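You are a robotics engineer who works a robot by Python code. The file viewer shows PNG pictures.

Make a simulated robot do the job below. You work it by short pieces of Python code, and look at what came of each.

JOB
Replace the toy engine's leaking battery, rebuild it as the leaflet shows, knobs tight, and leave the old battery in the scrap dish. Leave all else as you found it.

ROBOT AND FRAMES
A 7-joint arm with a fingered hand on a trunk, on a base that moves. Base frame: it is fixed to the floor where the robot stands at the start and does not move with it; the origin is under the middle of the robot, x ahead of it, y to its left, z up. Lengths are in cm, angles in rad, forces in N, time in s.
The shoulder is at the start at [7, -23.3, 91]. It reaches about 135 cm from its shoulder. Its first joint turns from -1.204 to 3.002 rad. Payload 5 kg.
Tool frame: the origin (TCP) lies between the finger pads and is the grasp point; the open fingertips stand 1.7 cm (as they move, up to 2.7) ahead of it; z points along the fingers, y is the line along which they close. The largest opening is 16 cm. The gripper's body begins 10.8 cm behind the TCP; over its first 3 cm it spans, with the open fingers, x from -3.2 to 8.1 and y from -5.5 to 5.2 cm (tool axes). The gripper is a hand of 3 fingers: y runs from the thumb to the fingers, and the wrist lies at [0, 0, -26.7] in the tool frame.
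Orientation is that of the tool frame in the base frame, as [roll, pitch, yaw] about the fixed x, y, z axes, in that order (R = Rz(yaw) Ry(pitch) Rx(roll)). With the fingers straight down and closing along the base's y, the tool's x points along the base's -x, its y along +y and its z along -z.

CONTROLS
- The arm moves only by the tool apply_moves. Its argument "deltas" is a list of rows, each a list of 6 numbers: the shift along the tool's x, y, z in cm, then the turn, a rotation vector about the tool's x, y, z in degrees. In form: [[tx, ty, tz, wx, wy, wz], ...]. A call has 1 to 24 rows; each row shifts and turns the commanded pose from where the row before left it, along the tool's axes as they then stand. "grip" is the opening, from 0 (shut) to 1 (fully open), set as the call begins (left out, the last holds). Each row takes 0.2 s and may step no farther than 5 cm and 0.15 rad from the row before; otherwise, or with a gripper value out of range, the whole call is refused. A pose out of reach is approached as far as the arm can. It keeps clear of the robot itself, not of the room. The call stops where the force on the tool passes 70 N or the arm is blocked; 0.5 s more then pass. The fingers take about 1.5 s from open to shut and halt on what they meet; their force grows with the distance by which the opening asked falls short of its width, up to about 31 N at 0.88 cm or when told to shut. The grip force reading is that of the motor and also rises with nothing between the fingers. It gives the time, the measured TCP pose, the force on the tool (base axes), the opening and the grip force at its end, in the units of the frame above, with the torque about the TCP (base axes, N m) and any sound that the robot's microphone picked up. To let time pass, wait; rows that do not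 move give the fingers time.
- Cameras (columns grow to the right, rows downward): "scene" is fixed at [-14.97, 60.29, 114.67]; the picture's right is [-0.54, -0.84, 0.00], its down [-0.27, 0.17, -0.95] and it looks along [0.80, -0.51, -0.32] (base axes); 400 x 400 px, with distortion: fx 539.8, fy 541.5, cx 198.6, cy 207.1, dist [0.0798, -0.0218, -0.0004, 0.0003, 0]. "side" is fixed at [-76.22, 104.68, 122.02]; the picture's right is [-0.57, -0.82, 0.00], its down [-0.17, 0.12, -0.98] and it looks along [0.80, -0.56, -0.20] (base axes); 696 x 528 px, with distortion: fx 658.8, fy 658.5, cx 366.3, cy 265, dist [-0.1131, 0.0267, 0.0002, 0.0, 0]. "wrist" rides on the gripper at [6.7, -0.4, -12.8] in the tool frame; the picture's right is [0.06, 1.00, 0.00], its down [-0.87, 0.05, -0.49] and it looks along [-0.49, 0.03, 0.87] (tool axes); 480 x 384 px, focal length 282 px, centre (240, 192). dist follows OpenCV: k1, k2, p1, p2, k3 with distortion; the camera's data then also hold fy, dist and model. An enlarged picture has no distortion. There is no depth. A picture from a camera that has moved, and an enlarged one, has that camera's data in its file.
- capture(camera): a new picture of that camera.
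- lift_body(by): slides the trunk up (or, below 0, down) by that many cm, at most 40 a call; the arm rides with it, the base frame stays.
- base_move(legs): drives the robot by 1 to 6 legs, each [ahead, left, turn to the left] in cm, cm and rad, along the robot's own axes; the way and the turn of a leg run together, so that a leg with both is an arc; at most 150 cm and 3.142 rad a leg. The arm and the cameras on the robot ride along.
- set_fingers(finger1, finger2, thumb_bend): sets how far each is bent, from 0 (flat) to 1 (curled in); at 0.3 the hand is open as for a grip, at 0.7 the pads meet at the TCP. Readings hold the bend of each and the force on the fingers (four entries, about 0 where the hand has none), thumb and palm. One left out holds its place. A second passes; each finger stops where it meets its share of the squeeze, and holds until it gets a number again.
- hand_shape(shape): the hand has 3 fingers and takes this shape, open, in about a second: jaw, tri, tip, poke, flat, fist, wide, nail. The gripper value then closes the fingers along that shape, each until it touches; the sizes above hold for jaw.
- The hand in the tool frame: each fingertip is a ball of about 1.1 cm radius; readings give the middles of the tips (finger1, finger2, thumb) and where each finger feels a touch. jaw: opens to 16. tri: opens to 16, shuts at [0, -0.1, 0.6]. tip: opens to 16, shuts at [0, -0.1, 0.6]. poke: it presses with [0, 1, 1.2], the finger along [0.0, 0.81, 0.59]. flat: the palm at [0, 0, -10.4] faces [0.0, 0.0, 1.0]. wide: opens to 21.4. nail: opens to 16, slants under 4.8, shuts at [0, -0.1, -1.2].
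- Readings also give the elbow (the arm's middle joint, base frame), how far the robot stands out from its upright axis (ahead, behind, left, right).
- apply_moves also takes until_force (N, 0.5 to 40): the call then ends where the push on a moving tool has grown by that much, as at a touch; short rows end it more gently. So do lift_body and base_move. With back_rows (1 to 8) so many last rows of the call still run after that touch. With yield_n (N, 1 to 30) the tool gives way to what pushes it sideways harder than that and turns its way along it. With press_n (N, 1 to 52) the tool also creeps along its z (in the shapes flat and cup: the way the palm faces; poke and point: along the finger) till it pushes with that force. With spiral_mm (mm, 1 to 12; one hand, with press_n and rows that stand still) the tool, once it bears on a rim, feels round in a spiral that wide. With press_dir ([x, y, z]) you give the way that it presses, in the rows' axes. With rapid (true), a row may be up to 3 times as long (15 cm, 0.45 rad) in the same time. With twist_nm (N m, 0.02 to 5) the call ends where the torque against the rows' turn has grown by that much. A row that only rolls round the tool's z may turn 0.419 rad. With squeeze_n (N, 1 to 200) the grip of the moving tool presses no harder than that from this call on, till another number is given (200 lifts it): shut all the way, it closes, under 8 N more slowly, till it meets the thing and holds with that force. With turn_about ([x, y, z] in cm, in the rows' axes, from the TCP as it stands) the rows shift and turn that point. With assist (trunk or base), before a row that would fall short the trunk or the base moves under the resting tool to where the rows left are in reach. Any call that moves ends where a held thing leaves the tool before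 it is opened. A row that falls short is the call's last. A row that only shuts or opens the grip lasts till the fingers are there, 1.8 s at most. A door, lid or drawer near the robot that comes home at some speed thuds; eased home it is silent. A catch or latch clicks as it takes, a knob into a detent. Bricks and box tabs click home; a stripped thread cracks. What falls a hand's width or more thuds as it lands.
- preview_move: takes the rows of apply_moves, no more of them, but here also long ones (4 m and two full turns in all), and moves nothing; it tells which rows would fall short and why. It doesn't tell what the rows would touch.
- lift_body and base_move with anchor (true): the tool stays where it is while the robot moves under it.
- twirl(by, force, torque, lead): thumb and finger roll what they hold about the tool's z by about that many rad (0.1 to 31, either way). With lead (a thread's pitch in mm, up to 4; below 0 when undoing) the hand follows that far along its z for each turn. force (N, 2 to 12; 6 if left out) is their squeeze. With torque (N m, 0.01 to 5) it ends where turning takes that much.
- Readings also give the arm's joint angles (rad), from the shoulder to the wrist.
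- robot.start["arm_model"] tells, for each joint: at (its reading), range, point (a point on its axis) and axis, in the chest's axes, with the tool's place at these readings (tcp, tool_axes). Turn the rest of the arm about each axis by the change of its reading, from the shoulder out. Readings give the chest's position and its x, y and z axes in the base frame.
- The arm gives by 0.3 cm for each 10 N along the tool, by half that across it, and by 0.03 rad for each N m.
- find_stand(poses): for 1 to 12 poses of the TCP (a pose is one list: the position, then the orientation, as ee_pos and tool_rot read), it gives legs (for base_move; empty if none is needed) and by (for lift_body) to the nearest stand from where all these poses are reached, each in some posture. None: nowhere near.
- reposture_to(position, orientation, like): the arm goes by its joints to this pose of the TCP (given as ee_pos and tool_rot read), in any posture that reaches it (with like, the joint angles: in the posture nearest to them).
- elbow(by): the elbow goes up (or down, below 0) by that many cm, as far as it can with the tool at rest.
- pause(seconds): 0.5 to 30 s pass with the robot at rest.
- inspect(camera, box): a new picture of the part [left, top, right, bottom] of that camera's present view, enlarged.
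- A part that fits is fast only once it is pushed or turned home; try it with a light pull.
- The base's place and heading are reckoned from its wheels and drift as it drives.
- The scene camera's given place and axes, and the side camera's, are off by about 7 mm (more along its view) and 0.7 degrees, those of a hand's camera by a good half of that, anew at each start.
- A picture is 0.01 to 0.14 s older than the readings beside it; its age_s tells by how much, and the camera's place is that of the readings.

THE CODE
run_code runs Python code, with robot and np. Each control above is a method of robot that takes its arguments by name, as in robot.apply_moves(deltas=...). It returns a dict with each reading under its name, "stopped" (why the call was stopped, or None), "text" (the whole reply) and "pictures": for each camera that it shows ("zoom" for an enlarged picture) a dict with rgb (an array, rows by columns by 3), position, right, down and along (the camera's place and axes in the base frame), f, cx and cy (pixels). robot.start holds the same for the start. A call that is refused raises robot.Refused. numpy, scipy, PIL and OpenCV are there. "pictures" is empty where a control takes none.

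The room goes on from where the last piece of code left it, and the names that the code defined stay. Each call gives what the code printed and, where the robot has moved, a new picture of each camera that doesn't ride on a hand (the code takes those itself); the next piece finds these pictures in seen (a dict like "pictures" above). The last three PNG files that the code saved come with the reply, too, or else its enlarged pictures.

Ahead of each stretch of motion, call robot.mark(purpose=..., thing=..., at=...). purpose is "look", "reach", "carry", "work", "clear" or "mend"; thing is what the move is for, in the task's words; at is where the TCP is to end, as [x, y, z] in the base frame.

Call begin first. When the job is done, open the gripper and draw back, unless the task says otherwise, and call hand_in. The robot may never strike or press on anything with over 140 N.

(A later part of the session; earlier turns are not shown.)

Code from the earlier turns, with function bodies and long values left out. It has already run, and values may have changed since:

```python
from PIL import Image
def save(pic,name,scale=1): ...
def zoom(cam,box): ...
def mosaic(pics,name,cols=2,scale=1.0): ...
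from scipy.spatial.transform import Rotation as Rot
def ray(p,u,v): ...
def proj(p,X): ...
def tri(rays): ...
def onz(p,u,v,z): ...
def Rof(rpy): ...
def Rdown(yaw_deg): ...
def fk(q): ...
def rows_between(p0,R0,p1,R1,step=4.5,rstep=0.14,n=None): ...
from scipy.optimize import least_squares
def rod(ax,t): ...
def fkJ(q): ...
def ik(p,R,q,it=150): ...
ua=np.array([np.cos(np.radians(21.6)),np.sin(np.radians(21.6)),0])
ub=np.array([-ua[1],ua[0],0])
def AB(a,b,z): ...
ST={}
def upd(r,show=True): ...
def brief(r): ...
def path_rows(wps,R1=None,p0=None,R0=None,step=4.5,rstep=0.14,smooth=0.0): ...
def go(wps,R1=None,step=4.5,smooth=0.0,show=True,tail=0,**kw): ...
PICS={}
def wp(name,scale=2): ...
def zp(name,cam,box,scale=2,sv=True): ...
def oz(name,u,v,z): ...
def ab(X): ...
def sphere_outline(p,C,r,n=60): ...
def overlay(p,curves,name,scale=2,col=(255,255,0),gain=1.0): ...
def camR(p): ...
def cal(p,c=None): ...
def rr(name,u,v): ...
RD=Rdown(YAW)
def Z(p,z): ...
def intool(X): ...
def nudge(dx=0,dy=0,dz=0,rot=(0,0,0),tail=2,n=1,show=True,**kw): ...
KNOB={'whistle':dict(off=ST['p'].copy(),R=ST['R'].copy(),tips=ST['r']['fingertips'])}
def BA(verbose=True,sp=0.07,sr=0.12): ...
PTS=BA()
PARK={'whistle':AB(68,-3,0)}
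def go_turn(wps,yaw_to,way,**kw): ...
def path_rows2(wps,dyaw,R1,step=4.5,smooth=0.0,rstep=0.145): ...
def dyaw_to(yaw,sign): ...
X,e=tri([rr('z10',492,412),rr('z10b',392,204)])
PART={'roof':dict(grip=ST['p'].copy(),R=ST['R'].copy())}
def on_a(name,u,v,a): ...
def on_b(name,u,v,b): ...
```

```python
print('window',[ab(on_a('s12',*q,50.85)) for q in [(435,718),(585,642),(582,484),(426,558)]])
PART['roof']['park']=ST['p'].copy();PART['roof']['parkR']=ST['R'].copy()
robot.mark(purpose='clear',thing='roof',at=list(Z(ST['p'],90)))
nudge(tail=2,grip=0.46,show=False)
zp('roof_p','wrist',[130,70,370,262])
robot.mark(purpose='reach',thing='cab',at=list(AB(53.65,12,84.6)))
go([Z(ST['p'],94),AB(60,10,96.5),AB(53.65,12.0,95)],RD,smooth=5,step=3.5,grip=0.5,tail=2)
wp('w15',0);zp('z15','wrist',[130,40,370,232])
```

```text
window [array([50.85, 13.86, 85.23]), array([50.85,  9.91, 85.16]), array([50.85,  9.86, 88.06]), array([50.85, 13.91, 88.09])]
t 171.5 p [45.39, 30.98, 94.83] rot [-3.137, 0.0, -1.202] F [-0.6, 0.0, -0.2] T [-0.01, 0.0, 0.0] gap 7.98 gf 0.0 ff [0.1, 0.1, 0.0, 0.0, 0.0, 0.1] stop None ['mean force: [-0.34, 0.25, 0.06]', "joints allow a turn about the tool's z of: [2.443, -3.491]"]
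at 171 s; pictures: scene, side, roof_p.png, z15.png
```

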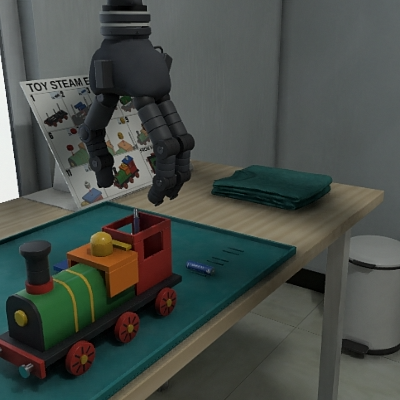

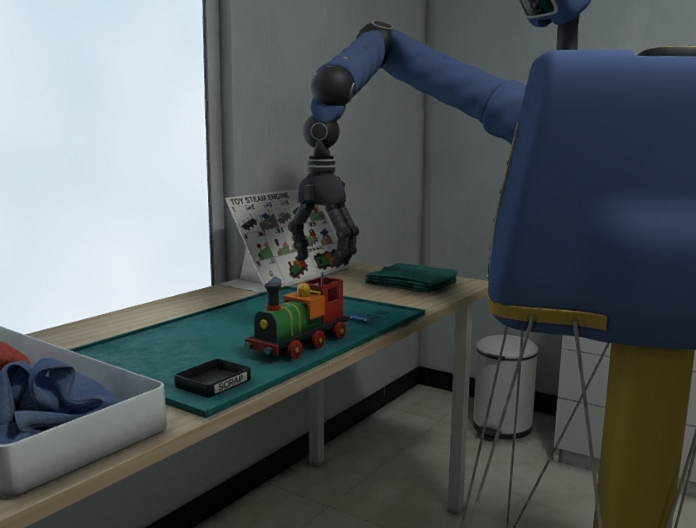

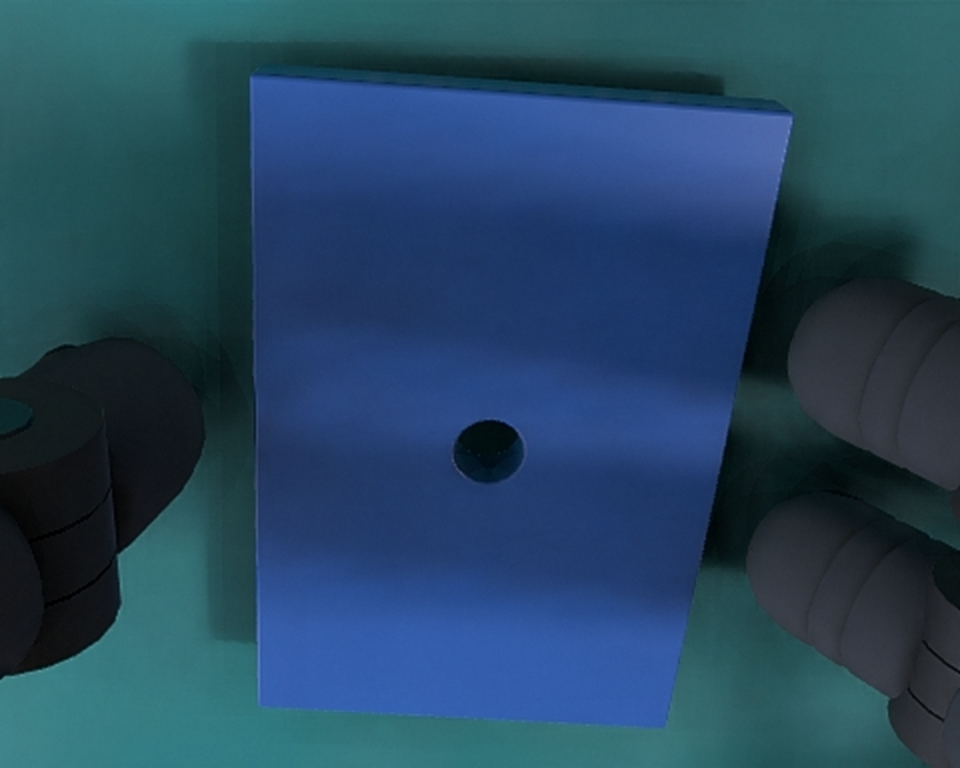

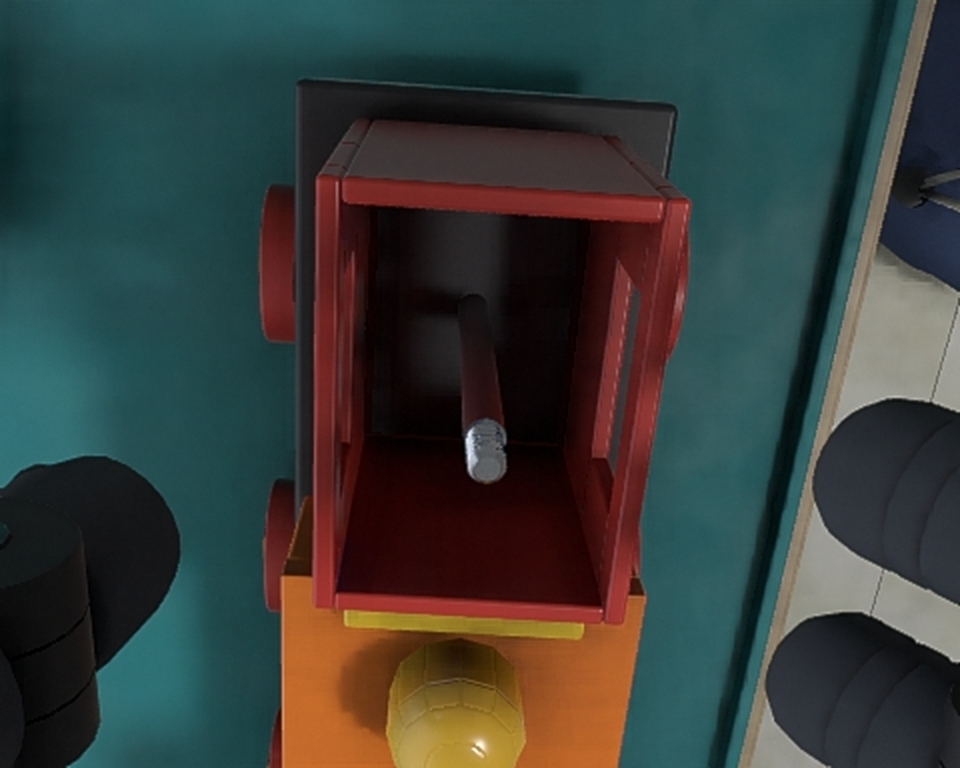

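```python
print('cab top',[ab(oz('z15',*q,89.2)) for q in [(316,177),(691,201),(624,624),(314,607)]],'post',ab(oz('z15',487,468,91.33)))
go([AB(53.65,11.95,84.75)],RD,step=2.6,grip=0.47,tail=2)
nudge(tail=3,grip=0.0,squeeze_n=14)
print(ST['r']['fingertips'],ab(ST['p']))
PART['cab']=dict(grip=ST['p'].copy(),R=ST['R'].copy())
wp('cab_g');zp('s16','scene',[80,180,200,300])
```

```text
cab top [array([56.67,  8.38, 89.2 ]), array([50.91,  8.39, 89.2 ]), array([50.91, 15.9 , 89.2 ]), array([56.67, 15.88, 89.2 ])] post [53.83 12.1  91.33]
t 172.8 p [45.69, 30.85, 84.67] rot [-3.137, 0.0, -1.202] F [0.3, 0.4, -0.3] T [0.0, 0.01, -0.01] gap 7.47 gf 0.0 ff [0.0, 0.0, 0.1, 0.0, 0.0, 0.1] stop None ['mean force: [0.07, 0.15, -0.36]', "joints allow a turn about the tool's z of: [2.443, -3.491]"]
t 174.8 p [45.69, 30.87, 84.66] rot [-3.138, 0.0, -1.202] F [-1.1, -1.5, 0.6] T [-0.05, 0.0, 0.0] gap 5.24 gf 14.0 ff [7.0, 6.9, 0.0, 0.0, 12.3, 0.1] stop None ['mean force: [-0.85, -0.27, -0.1]', 'touch: [[1.56, 3.05, 0.6], [-1.57, 3.02, 0.6], [0.0, -2.87, 0.48]]', "joints allow a turn about the tool's z of: [2.443, -3.491]"]
[[1.46, 3.84, 0.63], [-1.48, 3.84, 0.64], [0.03, -3.65, 0.52]] [53.85 11.88 84.66]
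at 175 s; pictures: scene, side, cab_g.png, s16.png
```

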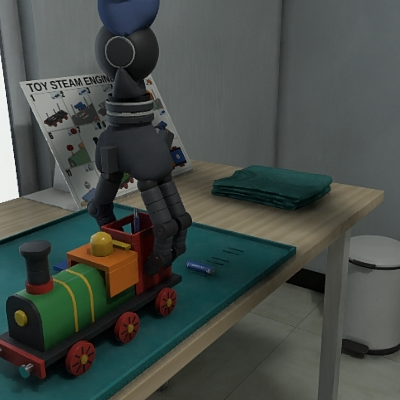

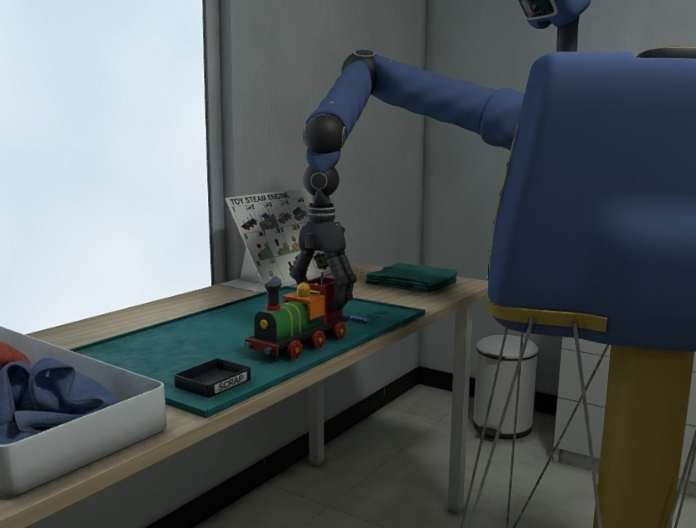

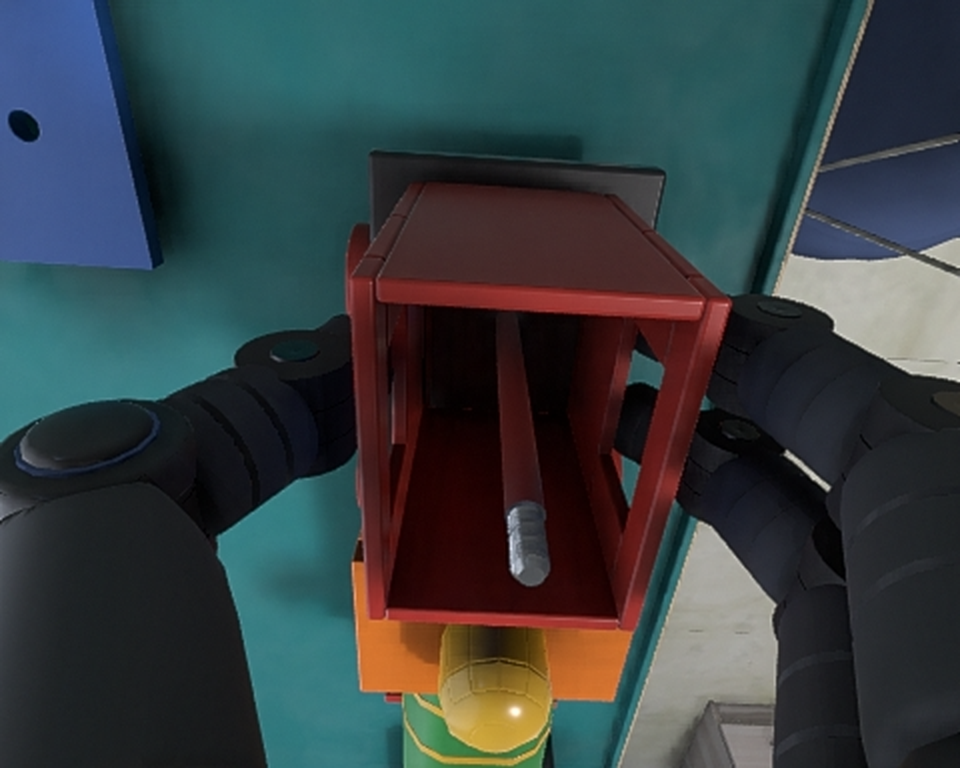

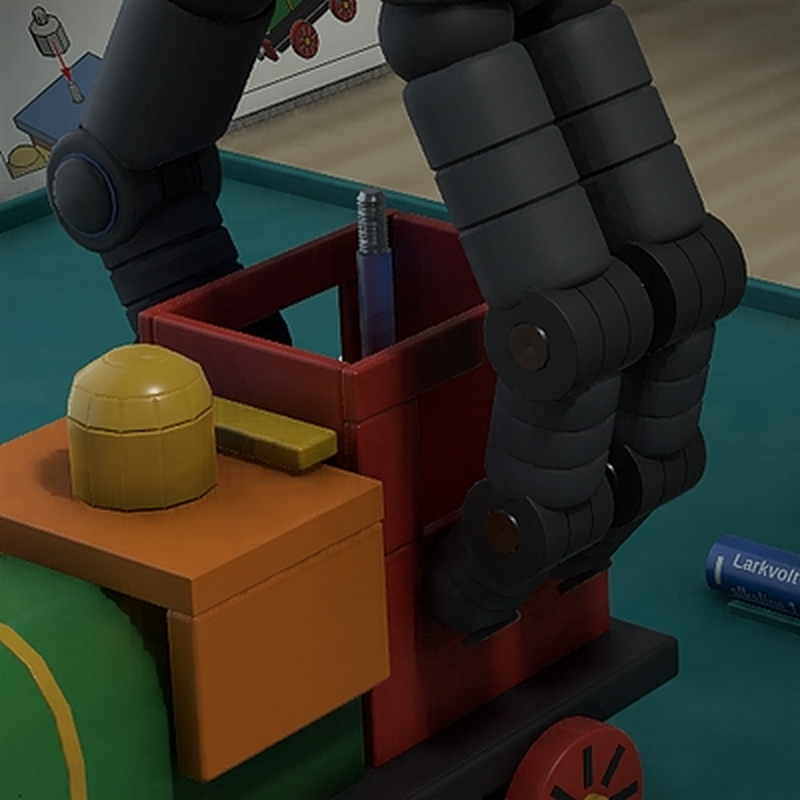

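```python
PARK['cab']=AB(80.5,7,0)
robot.mark(purpose='carry',thing='cab',at=list(Z(PARK['cab'],80.7)))
p=ST['p'].copy()
rows=path_rows([p+[0,0,3]],step=1.0)+path_rows([p+[0,0,12.5]],p0=p+[0,0,3],step=2.4)
upd(robot.apply_moves(deltas=rows+[[0]*6]))
wp('cab_up');zp('s17','scene',[70,130,210,270])
```

```text
t 176.8 p [45.51, 30.8, 97.34] rot [3.138, -0.003, -1.203] F [-0.8, 0.0, -1.1] T [-0.03, 0.0, 0.02] gap 5.24 gf 14.5 ff [6.5, 6.7, 0.0, 0.1, 13.3, 0.0] stop None ['touch: [[1.46, 3.03, 0.56], [-1.41, 2.98, 0.57], [0.0, -2.81, 0.49]]', "joints allow a turn about the tool's z of: [2.443, -3.491]"]
at 177 s; pictures: scene, side, cab_up.png, s17.png
```

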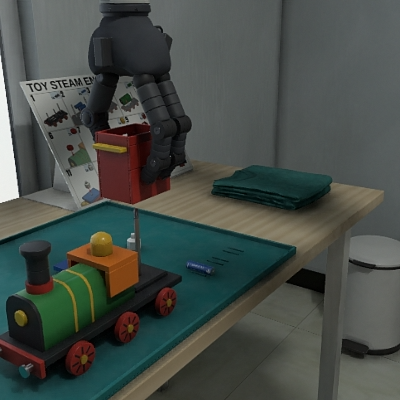

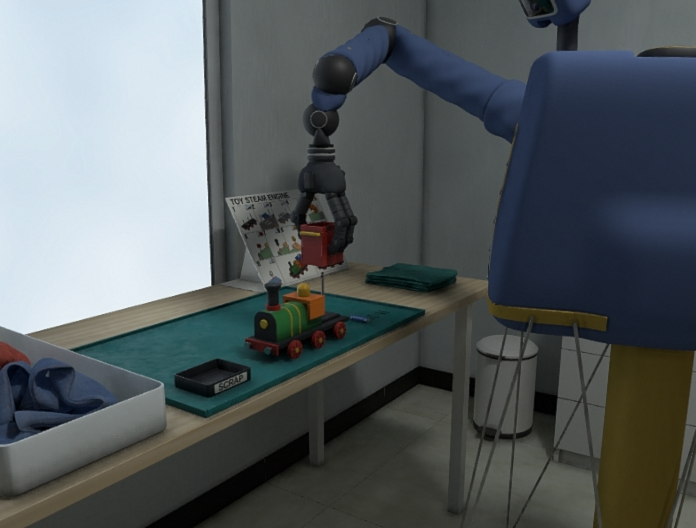

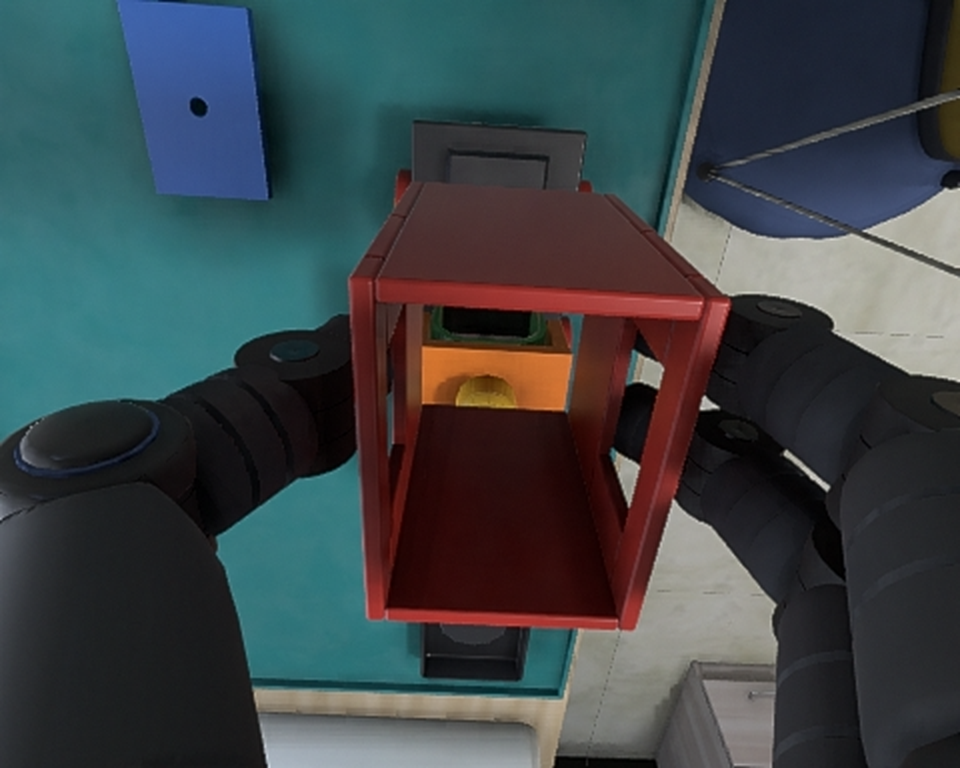

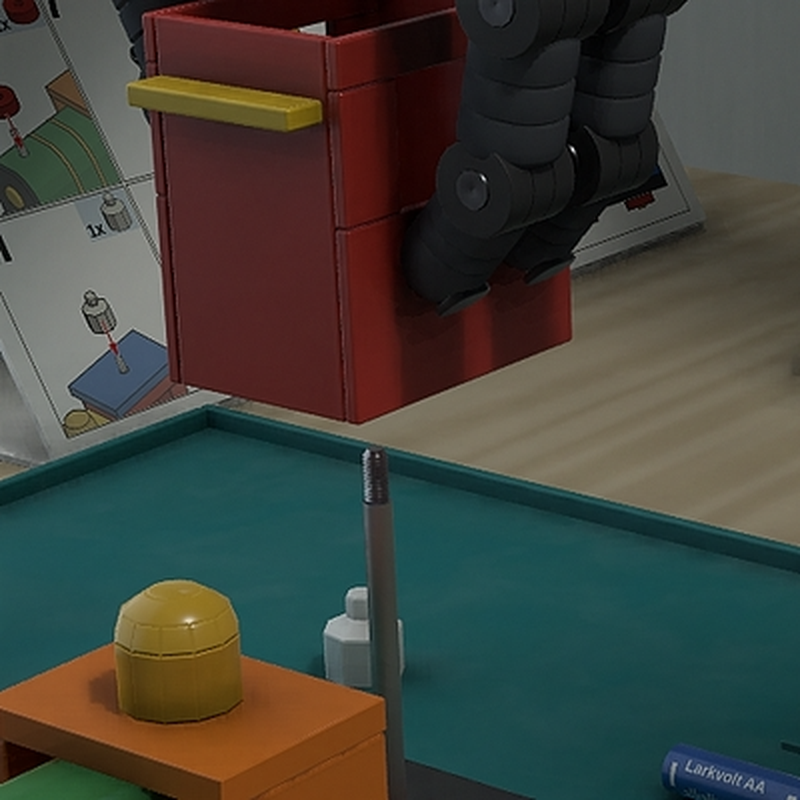

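```python
go([Z(AB(63,10.5,0),97.5),Z(PARK['cab'],93),Z(PARK['cab'],82.3)],RD,smooth=6,step=3.8,tail=1)
r=go([Z(PARK['cab'],80.1)],RD,step=0.35,until_force=2.5)
assert r['stopped'] and 80.3<ST['p'][2]<81.2
PART['cab']['park']=ST['p'].copy();PART['cab']['parkR']=ST['R'].copy()
robot.mark(purpose='clear',thing='cab',at=list(Z(ST['p'],92)))
nudge(tail=2,grip=0.47,show=False)
wp('cab_p')
go([Z(ST['p'],90),AB(72,11,96)],RD,smooth=3,step=3.5,tail=0)
robot.mark(purpose='reach',thing='dome knob',at=list(AB(53.68,18.7,89.2)))
upd(robot.hand_shape(shape='tip'),False)
go([AB(53.68,18.7,97)],RD,step=3.5,grip=0.27,tail=5)
print(ST['r']['fingertips'],ST['r']['joint angles'])
wp('w18');zp('z18','wrist',[150,60,350,220])
```

```text
t 179.4 p [72.43, 36.4, 82.45] rot [-3.137, 0.002, -1.191] F [-0.3, 0.4, -0.1] T [-0.03, -0.02, 0.0] gap 5.22 gf 13.9 ff [6.6, 6.6, 0.1, 0.0, 13.3, 0.1] stop None ['touch: [[1.54, 2.98, 0.73], [-1.55, 2.99, 0.61], [-0.03, -2.8, 0.54]]', "joints allow a turn about the tool's z of: [3.142, -2.967]"]
t 181.2 p [72.3, 36.2, 80.66] rot [-3.138, 0.002, -1.202] F [0.4, 0.2, -0.1] T [-0.02, 0.04, -0.01] gap 5.22 gf 14.1 ff [6.7, 6.8, 0.0, 0.0, 13.5, 0.0] stop stopped in row 6: the force on the tool changed by as much as was asked; the commanded pose now lies on the row's line, as far along as the tool got ['touch: [[1.57, 3.0, 0.56], [-1.51, 3.0, 0.6], [-0.07, -2.8, 0.45]]', "joints allow a turn about the tool's z of: [3.142, -2.967]", "stopped in row 6: the force on the tool changed by as much as was asked; the commanded pose now lies on the row's line, as far along as the tool got"]
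t 184.5 p [62.89, 36.76, 96.25] rot [3.139, -0.002, -1.203] F [-0.4, 0.6, -0.9] T [-0.01, 0.01, 0.0] gap 7.5 gf 0.0 ff [0.1, 0.2, 0.0, 0.0, 0.0, 0.0] stop None ["joints allow a turn about the tool's z of: [2.967, -3.142]"]
t 188.1 p [42.83, 36.96, 96.93] rot [-3.141, -0.001, -1.193] F [0.1, -0.9, 0.3] T [0.0, -0.01, 0.0] gap 4.2 gf 0.1 ff [0.0, 0.0, 0.0, 0.1, 0.0, 0.0] stop None ['mean force: [-0.32, 0.18, 0.29]', "joints allow a turn about the tool's z of: [2.443, -3.491]"]
[[1.51, 3.18, 0.55], [-1.51, 3.07, 0.53], [0.03, -3.38, 0.46]] [2.049, 0.314, -1.836, 2.155, -1.232, 0.316, 0.531]
at 188 s; pictures: scene, side, cab_p.png, w18.png, z18.png
```

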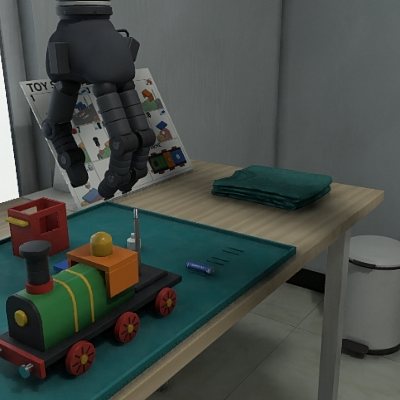

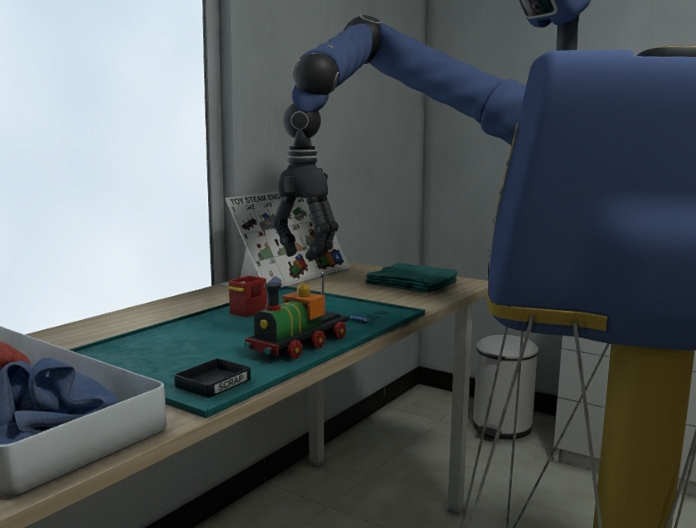

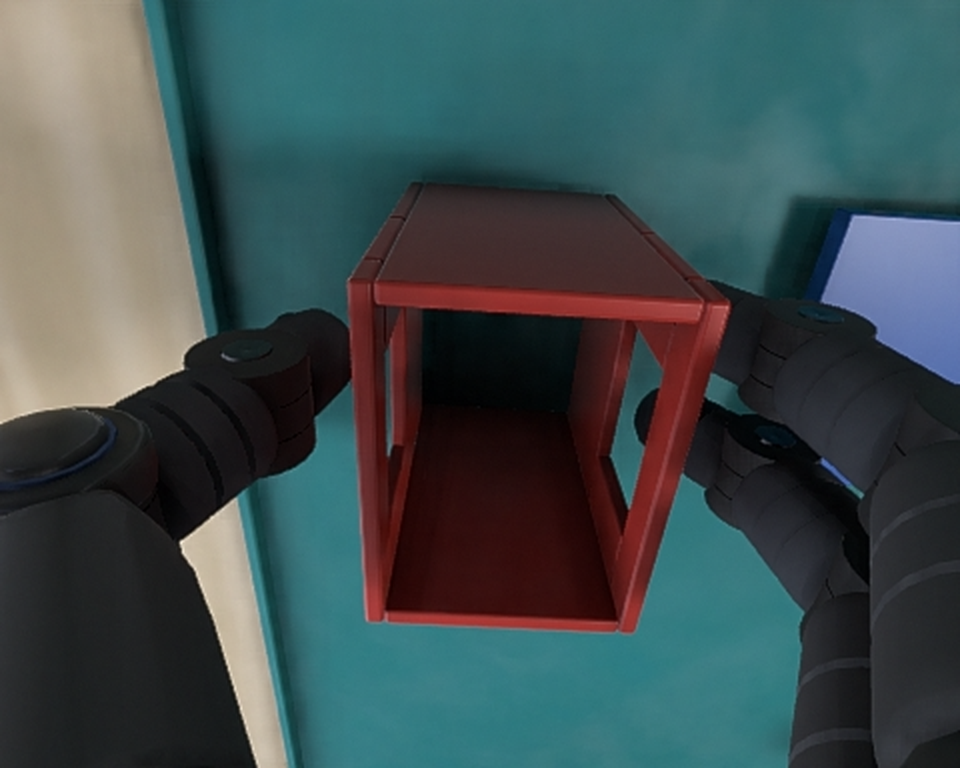

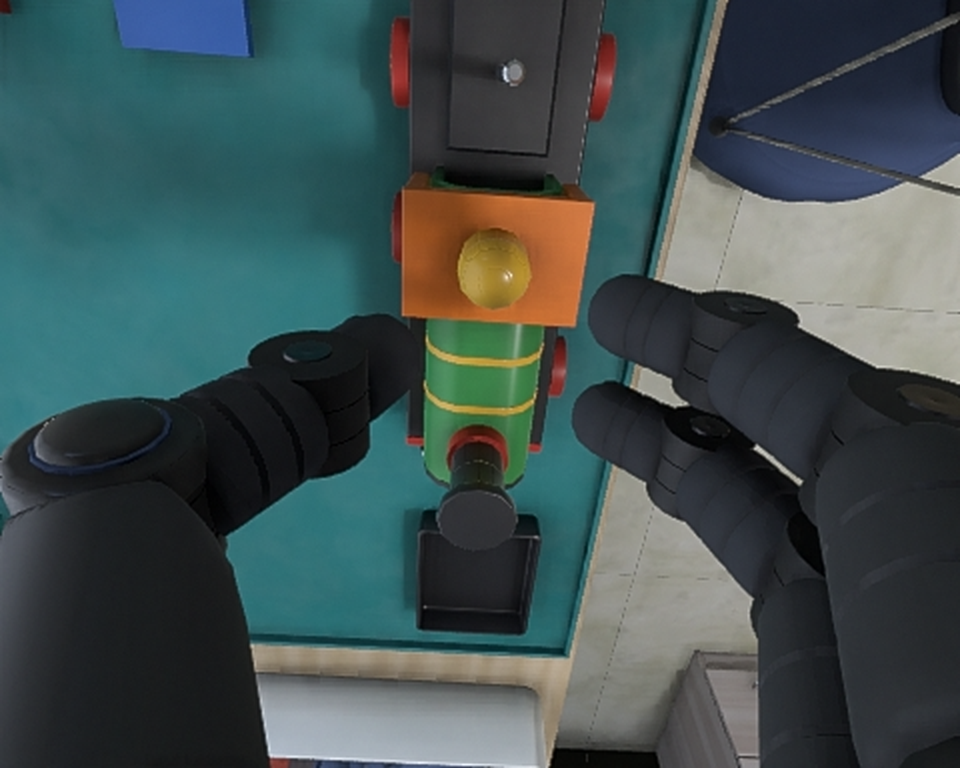

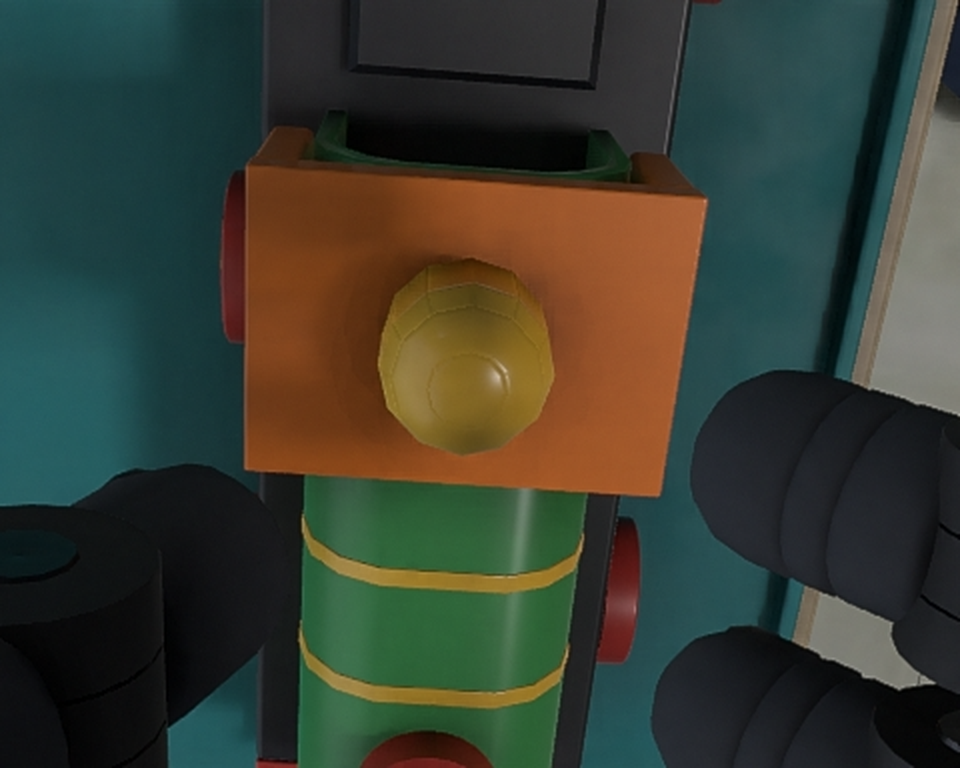

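```python
def on_toolx(name,u,v,x):
    P=PICS[name];o,d=rr(name,u,v);o=P['tR'].T@(o-P['tp']);d=P['tR'].T@d
    return o+d*(x-o[0])/d[0]
for nm,pts in {'s4':[('f2 distal hub',583,402,-2.75),('f2 hub edge',655,425,-2.75),('f2 hub bottom',600,490,-2.75),('f2 mid hub',643,60,-2.85),('thumb hub',48,188,-1.4),('thumb hub bot',62,285,-1.4)],
  's7':[('f1 hub',22,207,2.75),('f1 hub bot',38,292,2.75),('thumb hub',555,208,1.4),('thumb hub bot',575,308,1.4),('thumb outer',637,220,1.4),('thumb outer2',735,130,0.6),('thumb mid hub',715,-25,1.6)]}.items():
    for k,u,v,x in pts:print(nm,k,on_toolx(nm,u,v,x))
print('tank',[ab(oz('z18',*q,87.32)) for q in [(247,166),(707,197),(661,496),(246,470)]])
X,e=tri([rr('z18',469,389),rr('s17',177,589)]);print('dome top',ab(X),e)
print([ab(on_b('s17',*q,18.7+1.0)) for q in [(170,655),(172,722)]])
print('post3',ab(oz('w18',513,73,91.33)),'chim',ab(oz('w18',476,519,91.69)))
zp('s18','scene',[40,60,190,210]);zp('d18','side',[260,170,360,270],scale=1.5)
```

```text
s4 f2 distal hub [-2.75  5.   -1.42]
s4 f2 hub edge [-2.75  5.99 -1.35]
s4 f2 hub bottom [-2.75  5.18 -0.46]
s4 f2 mid hub [-2.85  6.1  -5.41]
s4 thumb hub [-1.4  -4.23 -2.  ]
s4 thumb hub bot [-1.4  -4.11 -0.83]
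s7 f1 hub [ 2.75  3.44 -1.24]
s7 f1 hub bot [ 2.75  3.29 -0.24]
s7 thumb hub [ 1.4  -3.42 -1.89]
s7 thumb hub bot [ 1.4  -3.63 -0.77]
s7 thumb outer [ 1.4  -4.58 -1.93]
s7 thumb outer2 [ 0.6  -5.36 -2.87]
s7 thumb mid hub [ 1.6  -5.97 -4.89]
tank [array([57.4 , 16.05, 87.32]), array([50.08, 16.05, 87.32]), array([50.06, 21.21, 87.32]), array([57.42, 21.2 , 87.32])]
dome top [53.71 18.57 89.93] [0.03920562077780931, 0.03920562077784331]
[array([52.83, 19.7 , 88.97]), array([52.92, 19.7 , 87.37])]
Traceback (most recent call last):
  File "code35", line 11, in <module>
    print('post3',ab(oz('w18',513,73,91.33)),'chim',ab(oz('w18',476,519,91.69)))
                     ~~^^^^^^^^^^^^^^^^^^^^
  File "code12", line 7, in oz
    o,d=rr(name,u,v);return o+d*(z-o[2])/d[2]
        ~~^^^^^^^^^^
  File "code18", line 15, in rr
    p=cal(PICS[name]);s=p.get('scale',2)
  File "code18", line 8, in cal
    c=CAL[p['cam']] if c is None else c
          ~^^^^^^^
KeyError: 'cam'
at 188 s; pictures: none, as the robot has not moved
```

```python
for k,p in PICS.items():
    if 'cam' not in p:p['cam']='wrist';p['scale']=2
def wp(name,scale=2):
    p=robot.capture(camera='wrist')['pictures']['wrist'];p['tp']=ST['p'].copy();p['tR']=ST['R'].copy();p['cam']='wrist';p['scale']=2;PICS[name]=p
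    if scale: save(p,name+'.png',2)
    return p
print('post3',ab(oz('w18',513,73,91.33)),'chim',ab(oz('w18',476,519,91.69)))
DOME=AB(53.70,18.62,0)
Y2=166.6
rows=path_rows2([Z(DOME,93.0)],dyaw_to(Y2,-1),Rdown(Y2))
rows+=path_rows([Z(DOME,90.6)],p0=Z(DOME,93.0),R0=Rdown(Y2),step=1.2)
print(len(rows))
upd(robot.apply_moves(deltas=rows+[[0]*6]*2,grip=0.24))
print(ab(ST['p']),ST['r']['fingertips'],ST['r']['joint angles'])
zp('z19','wrist',[130,70,370,262]);zp('s19','scene',[60,190,150,280])
```

```text
post3 [53.8  11.96 91.33] chim [53.85 28.27 91.69]
18
t 192.2 p [43.29, 37.16, 90.62] rot [-3.14, -0.002, 2.904] F [0.0, 0.7, 0.1] T [0.02, 0.01, 0.0] gap 3.82 gf 0.0 ff [0.1, 0.1, 0.0, 0.1, 0.0, 0.1] stop None ['mean force: [-0.21, 0.23, -0.53]', "joints allow a turn about the tool's z of: [0.349, -5.76]"]
[53.93 18.61 90.62] [[1.5, 3.0, 0.54], [-1.42, 3.05, 0.57], [0.1, -3.05, 0.48]] [1.97, 0.3, -1.894, 2.149, -1.197, 0.213, 2.707]
at 192 s; pictures: scene, side, z19.png, s19.png
```

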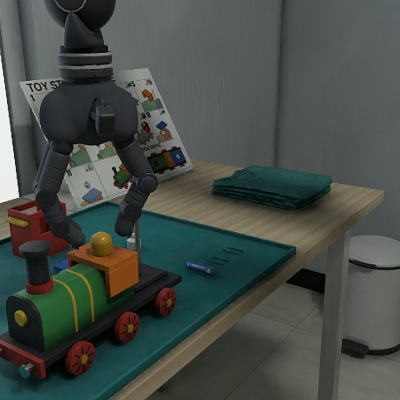

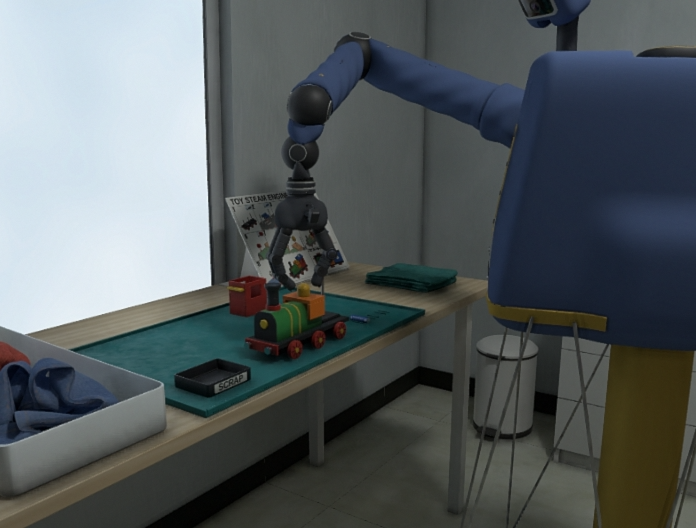

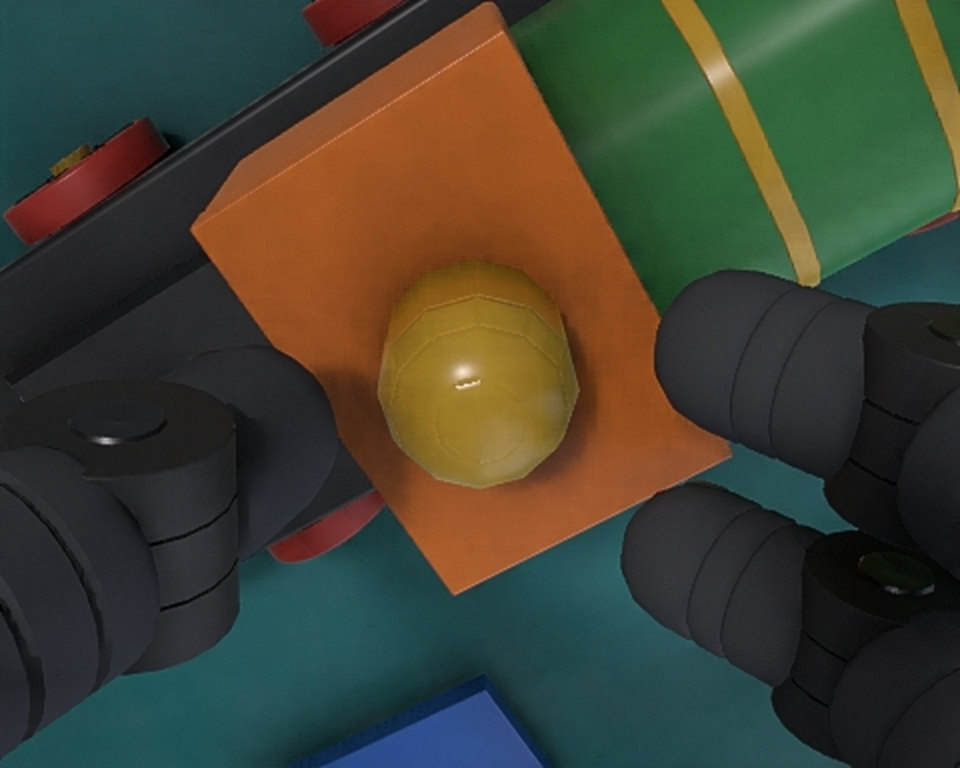

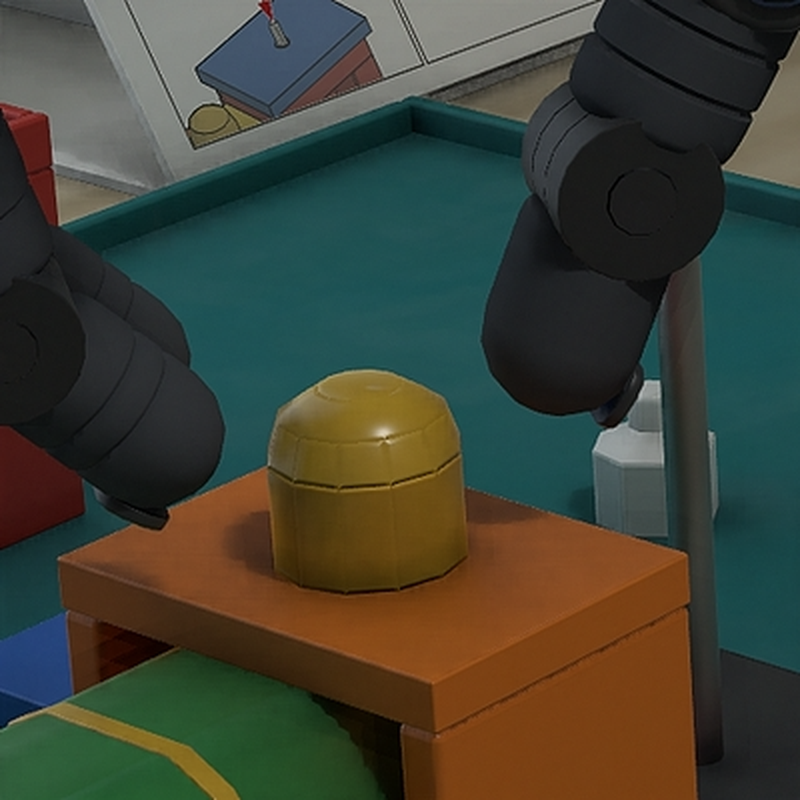

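```python
def pnp(name,obs,sp=0.3,sr=0.25,verbose=True):
    """true tool pose (in the frame of the known points) from pixels of known points; returns the offset true-read"""
    P=PICS[name];p=cal(P);s=P['scale'];tp=P['tp']
    def res(x):
        Rr=Rot.from_rotvec(np.radians(x[3:])).as_matrix()
        q=dict(p);q['position']=tp+x[:3]+Rr@(p['position']-tp)
        for k in('right','down','along'):q[k]=Rr@p[k]
        e=[(proj(q,X)[0]-((np.array([u,v])+.5)/s-.5))*((X-q['position'])@q['along'])/q['f']/0.025 for u,v,X in obs]
        return np.r_[np.concatenate(e),x[:3]/sp,x[3:]/sr]
    r=least_squares(res,np.zeros(6))
    if verbose:print('pnp d(ab)',ab(r.x[:3]),'rot',r.x[3:],'rms cm',round(float(np.sqrt(np.mean(r.fun[:-6]**2))*0.025),3))
    return r.x
x=pnp('z19',[(191,230,PTS['tank_rear_near']),(505,27,PTS['tank_front_near']),(731,455,PTS['tank_front_far']),(455,595,PTS['tank_rear_far'])])
print(ab(ST['p']+x[:3]))
t=oz('z19',480,424,89.95-x[2]);print('dome in tool',intool(t),ab(t+x[:3]))
t=oz('z19',479,389,88.97-x[2]);print('dome in tool',intool(t),ab(t+x[:3]))
```

```text
pnp d(ab) [0.09 0.04 0.14] rot [-0.01  0.02  0.04] rms cm 0.012
[54.01 18.66 90.76]
dome in tool [ 0.27 -0.19  0.81] [53.68 18.66 89.95]
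dome in tool [ 0.34 -0.19  1.79] [53.63 18.7  88.97]
at 192 s; pictures: none, as the robot has not moved
```

```python
DOME=AB(53.67,18.66,0)
nudge(0.29,-0.19,1.48,n=2,tail=1,grip=0.21)
zp('s20a','scene',[0,190,200,390],sv=False)
robot.mark(purpose='work',thing='dome knob',at=list(Z(DOME,90)))
r=upd(robot.twirl(by=-6.28,lead=-1.5,force=8))
print(ab(ST['p']),r['fingertips'],r['joint angles'])
zp('z20','wrist',[130,70,370,262]);zp('s20','scene',[60,190,150,280]);zp('s20b','scene',[0,190,200,390],sv=False)
def diffpic(a,b,name):
    A=np.asarray(PICS[a]['rgb']).astype(float);B=np.asarray(PICS[b]['rgb']).astype(float)
    Image.fromarray(np.clip(128+2*(A-B),0,255).astype(np.uint8)).resize((A.shape[1]*2,A.shape[0]*2)).save(name)
diffpic('sE','s20b','df.png')
```

```text
t 193.3 p [43.02, 37.02, 89.21] rot [-3.14, -0.002, 2.906] F [-0.2, 0.1, -0.2] T [0.01, -0.03, -0.02] gap 3.46 gf 0.1 ff [0.0, 0.0, 0.0, 0.1, 0.1, 0.0] stop None ["joints allow a turn about the tool's z of: [0.349, -5.76]"]
t 216.6 p [43.07, 37.14, 89.17] rot [3.14, 0.007, -0.238] F [0.2, -0.2, 0.5] T [-0.01, 0.02, -0.01] gap 2.62 gf 0.1 ff [0.1, 0.1, 0.1, 0.0, 0.0, 0.0] stop None ['mean force: [0.13, 0.5, 0.09]', 'fingers rolled: -6.283', 'strokes: 3']
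[53.72 18.68 89.17] [[1.54, 2.5, 0.67], [-1.58, 2.36, 0.6], [-0.04, -2.61, 0.42]] [1.927, 0.304, -1.876, 2.147, -1.223, 0.182, -0.438]
at 217 s; pictures: scene, side, z20.png, s20.png, df.png
```

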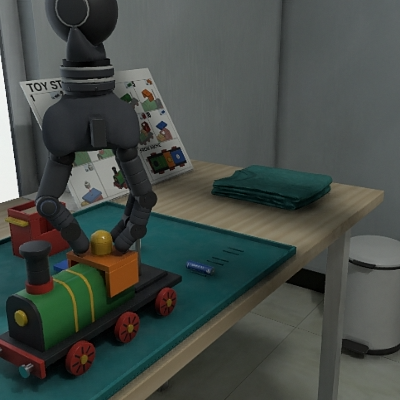

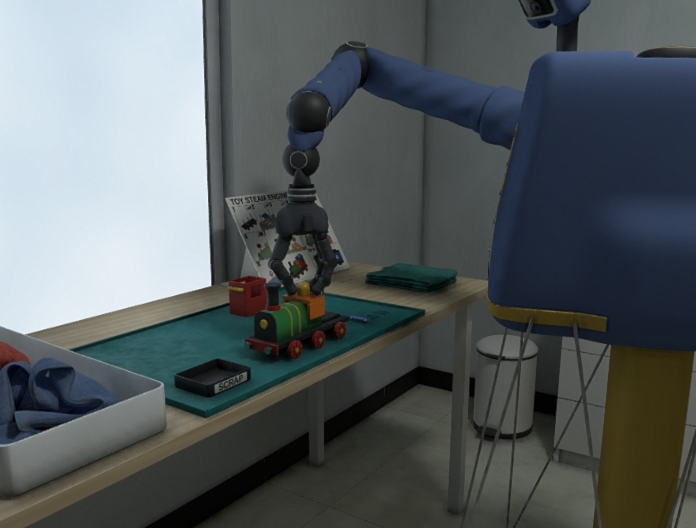

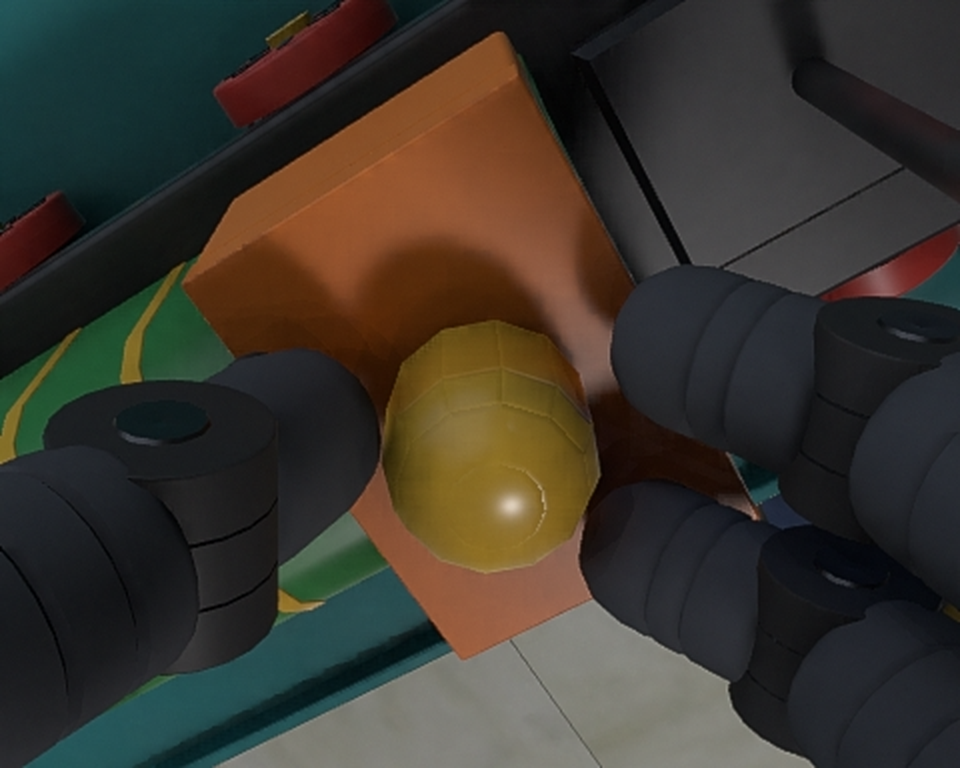

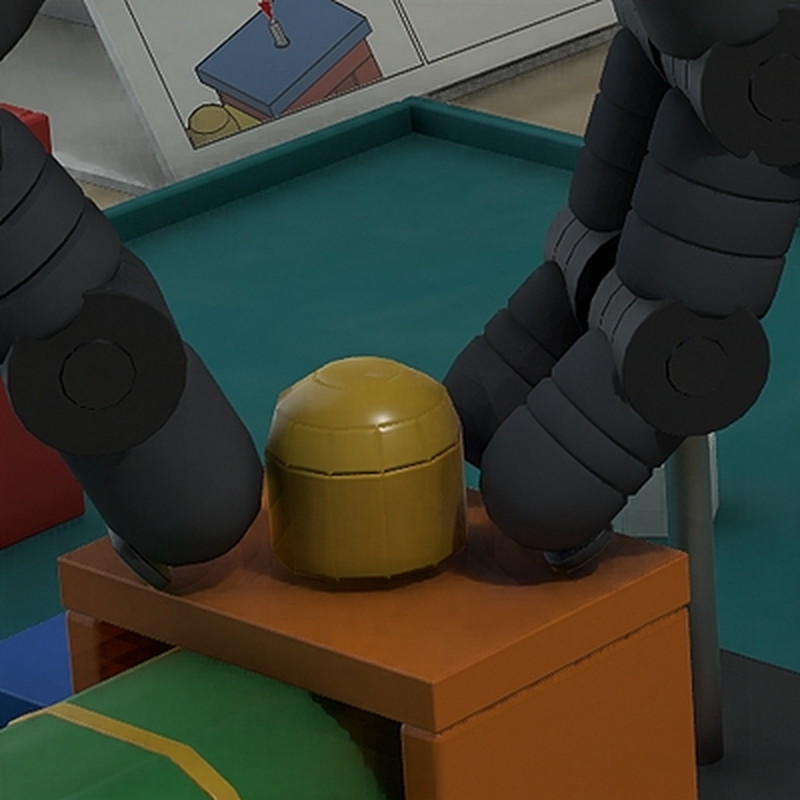

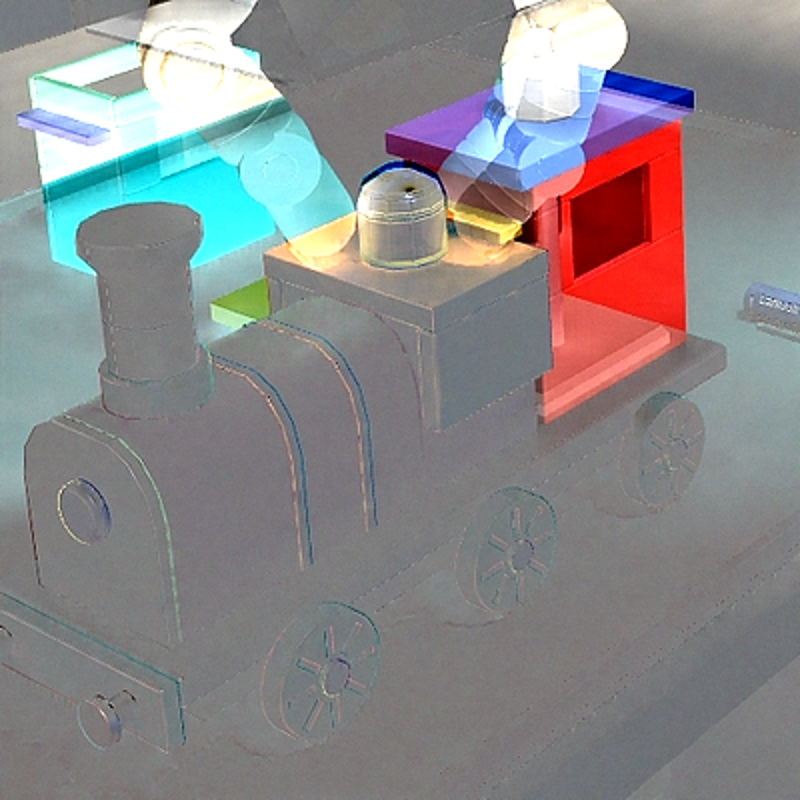

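```python
def roll(deg,**kw):
    n=int(np.ceil(abs(deg)/23.5));return upd(robot.apply_moves(deltas=[[0,0,0,0,0,deg/n]]*n,**kw),False)
roll(180,grip=0.195)
r=upd(robot.twirl(by=-15.7,lead=-1.5,force=6))
print(ab(ST['p']),r['fingertips'],r['joint angles'])
zp('s21','scene',[60,190,150,280])
```

```text
t 280.5 p [43.17, 36.96, 89.48] rot [3.132, 0.011, -0.241] F [0.5, 1.5, 0.3] T [0.01, -0.02, 0.01] gap 2.4 gf 0.1 ff [0.0, 0.0, 0.0, 0.0, 1.4, 0.0] stop None ['mean force: [0.35, 0.61, 0.25]', 'touch: [-, -, [0.1, -1.45, 0.53]]', 'fingers rolled: -15.708', 'strokes: 6']
[53.74 18.47 89.48] [[1.57, 2.28, 0.68], [-1.46, 2.3, 0.7], [0.0, -2.48, 0.54]] [1.745, 0.337, -1.667, 2.129, -1.45, 0.129, -0.463]
at 281 s; pictures: scene, side, s21.png
```

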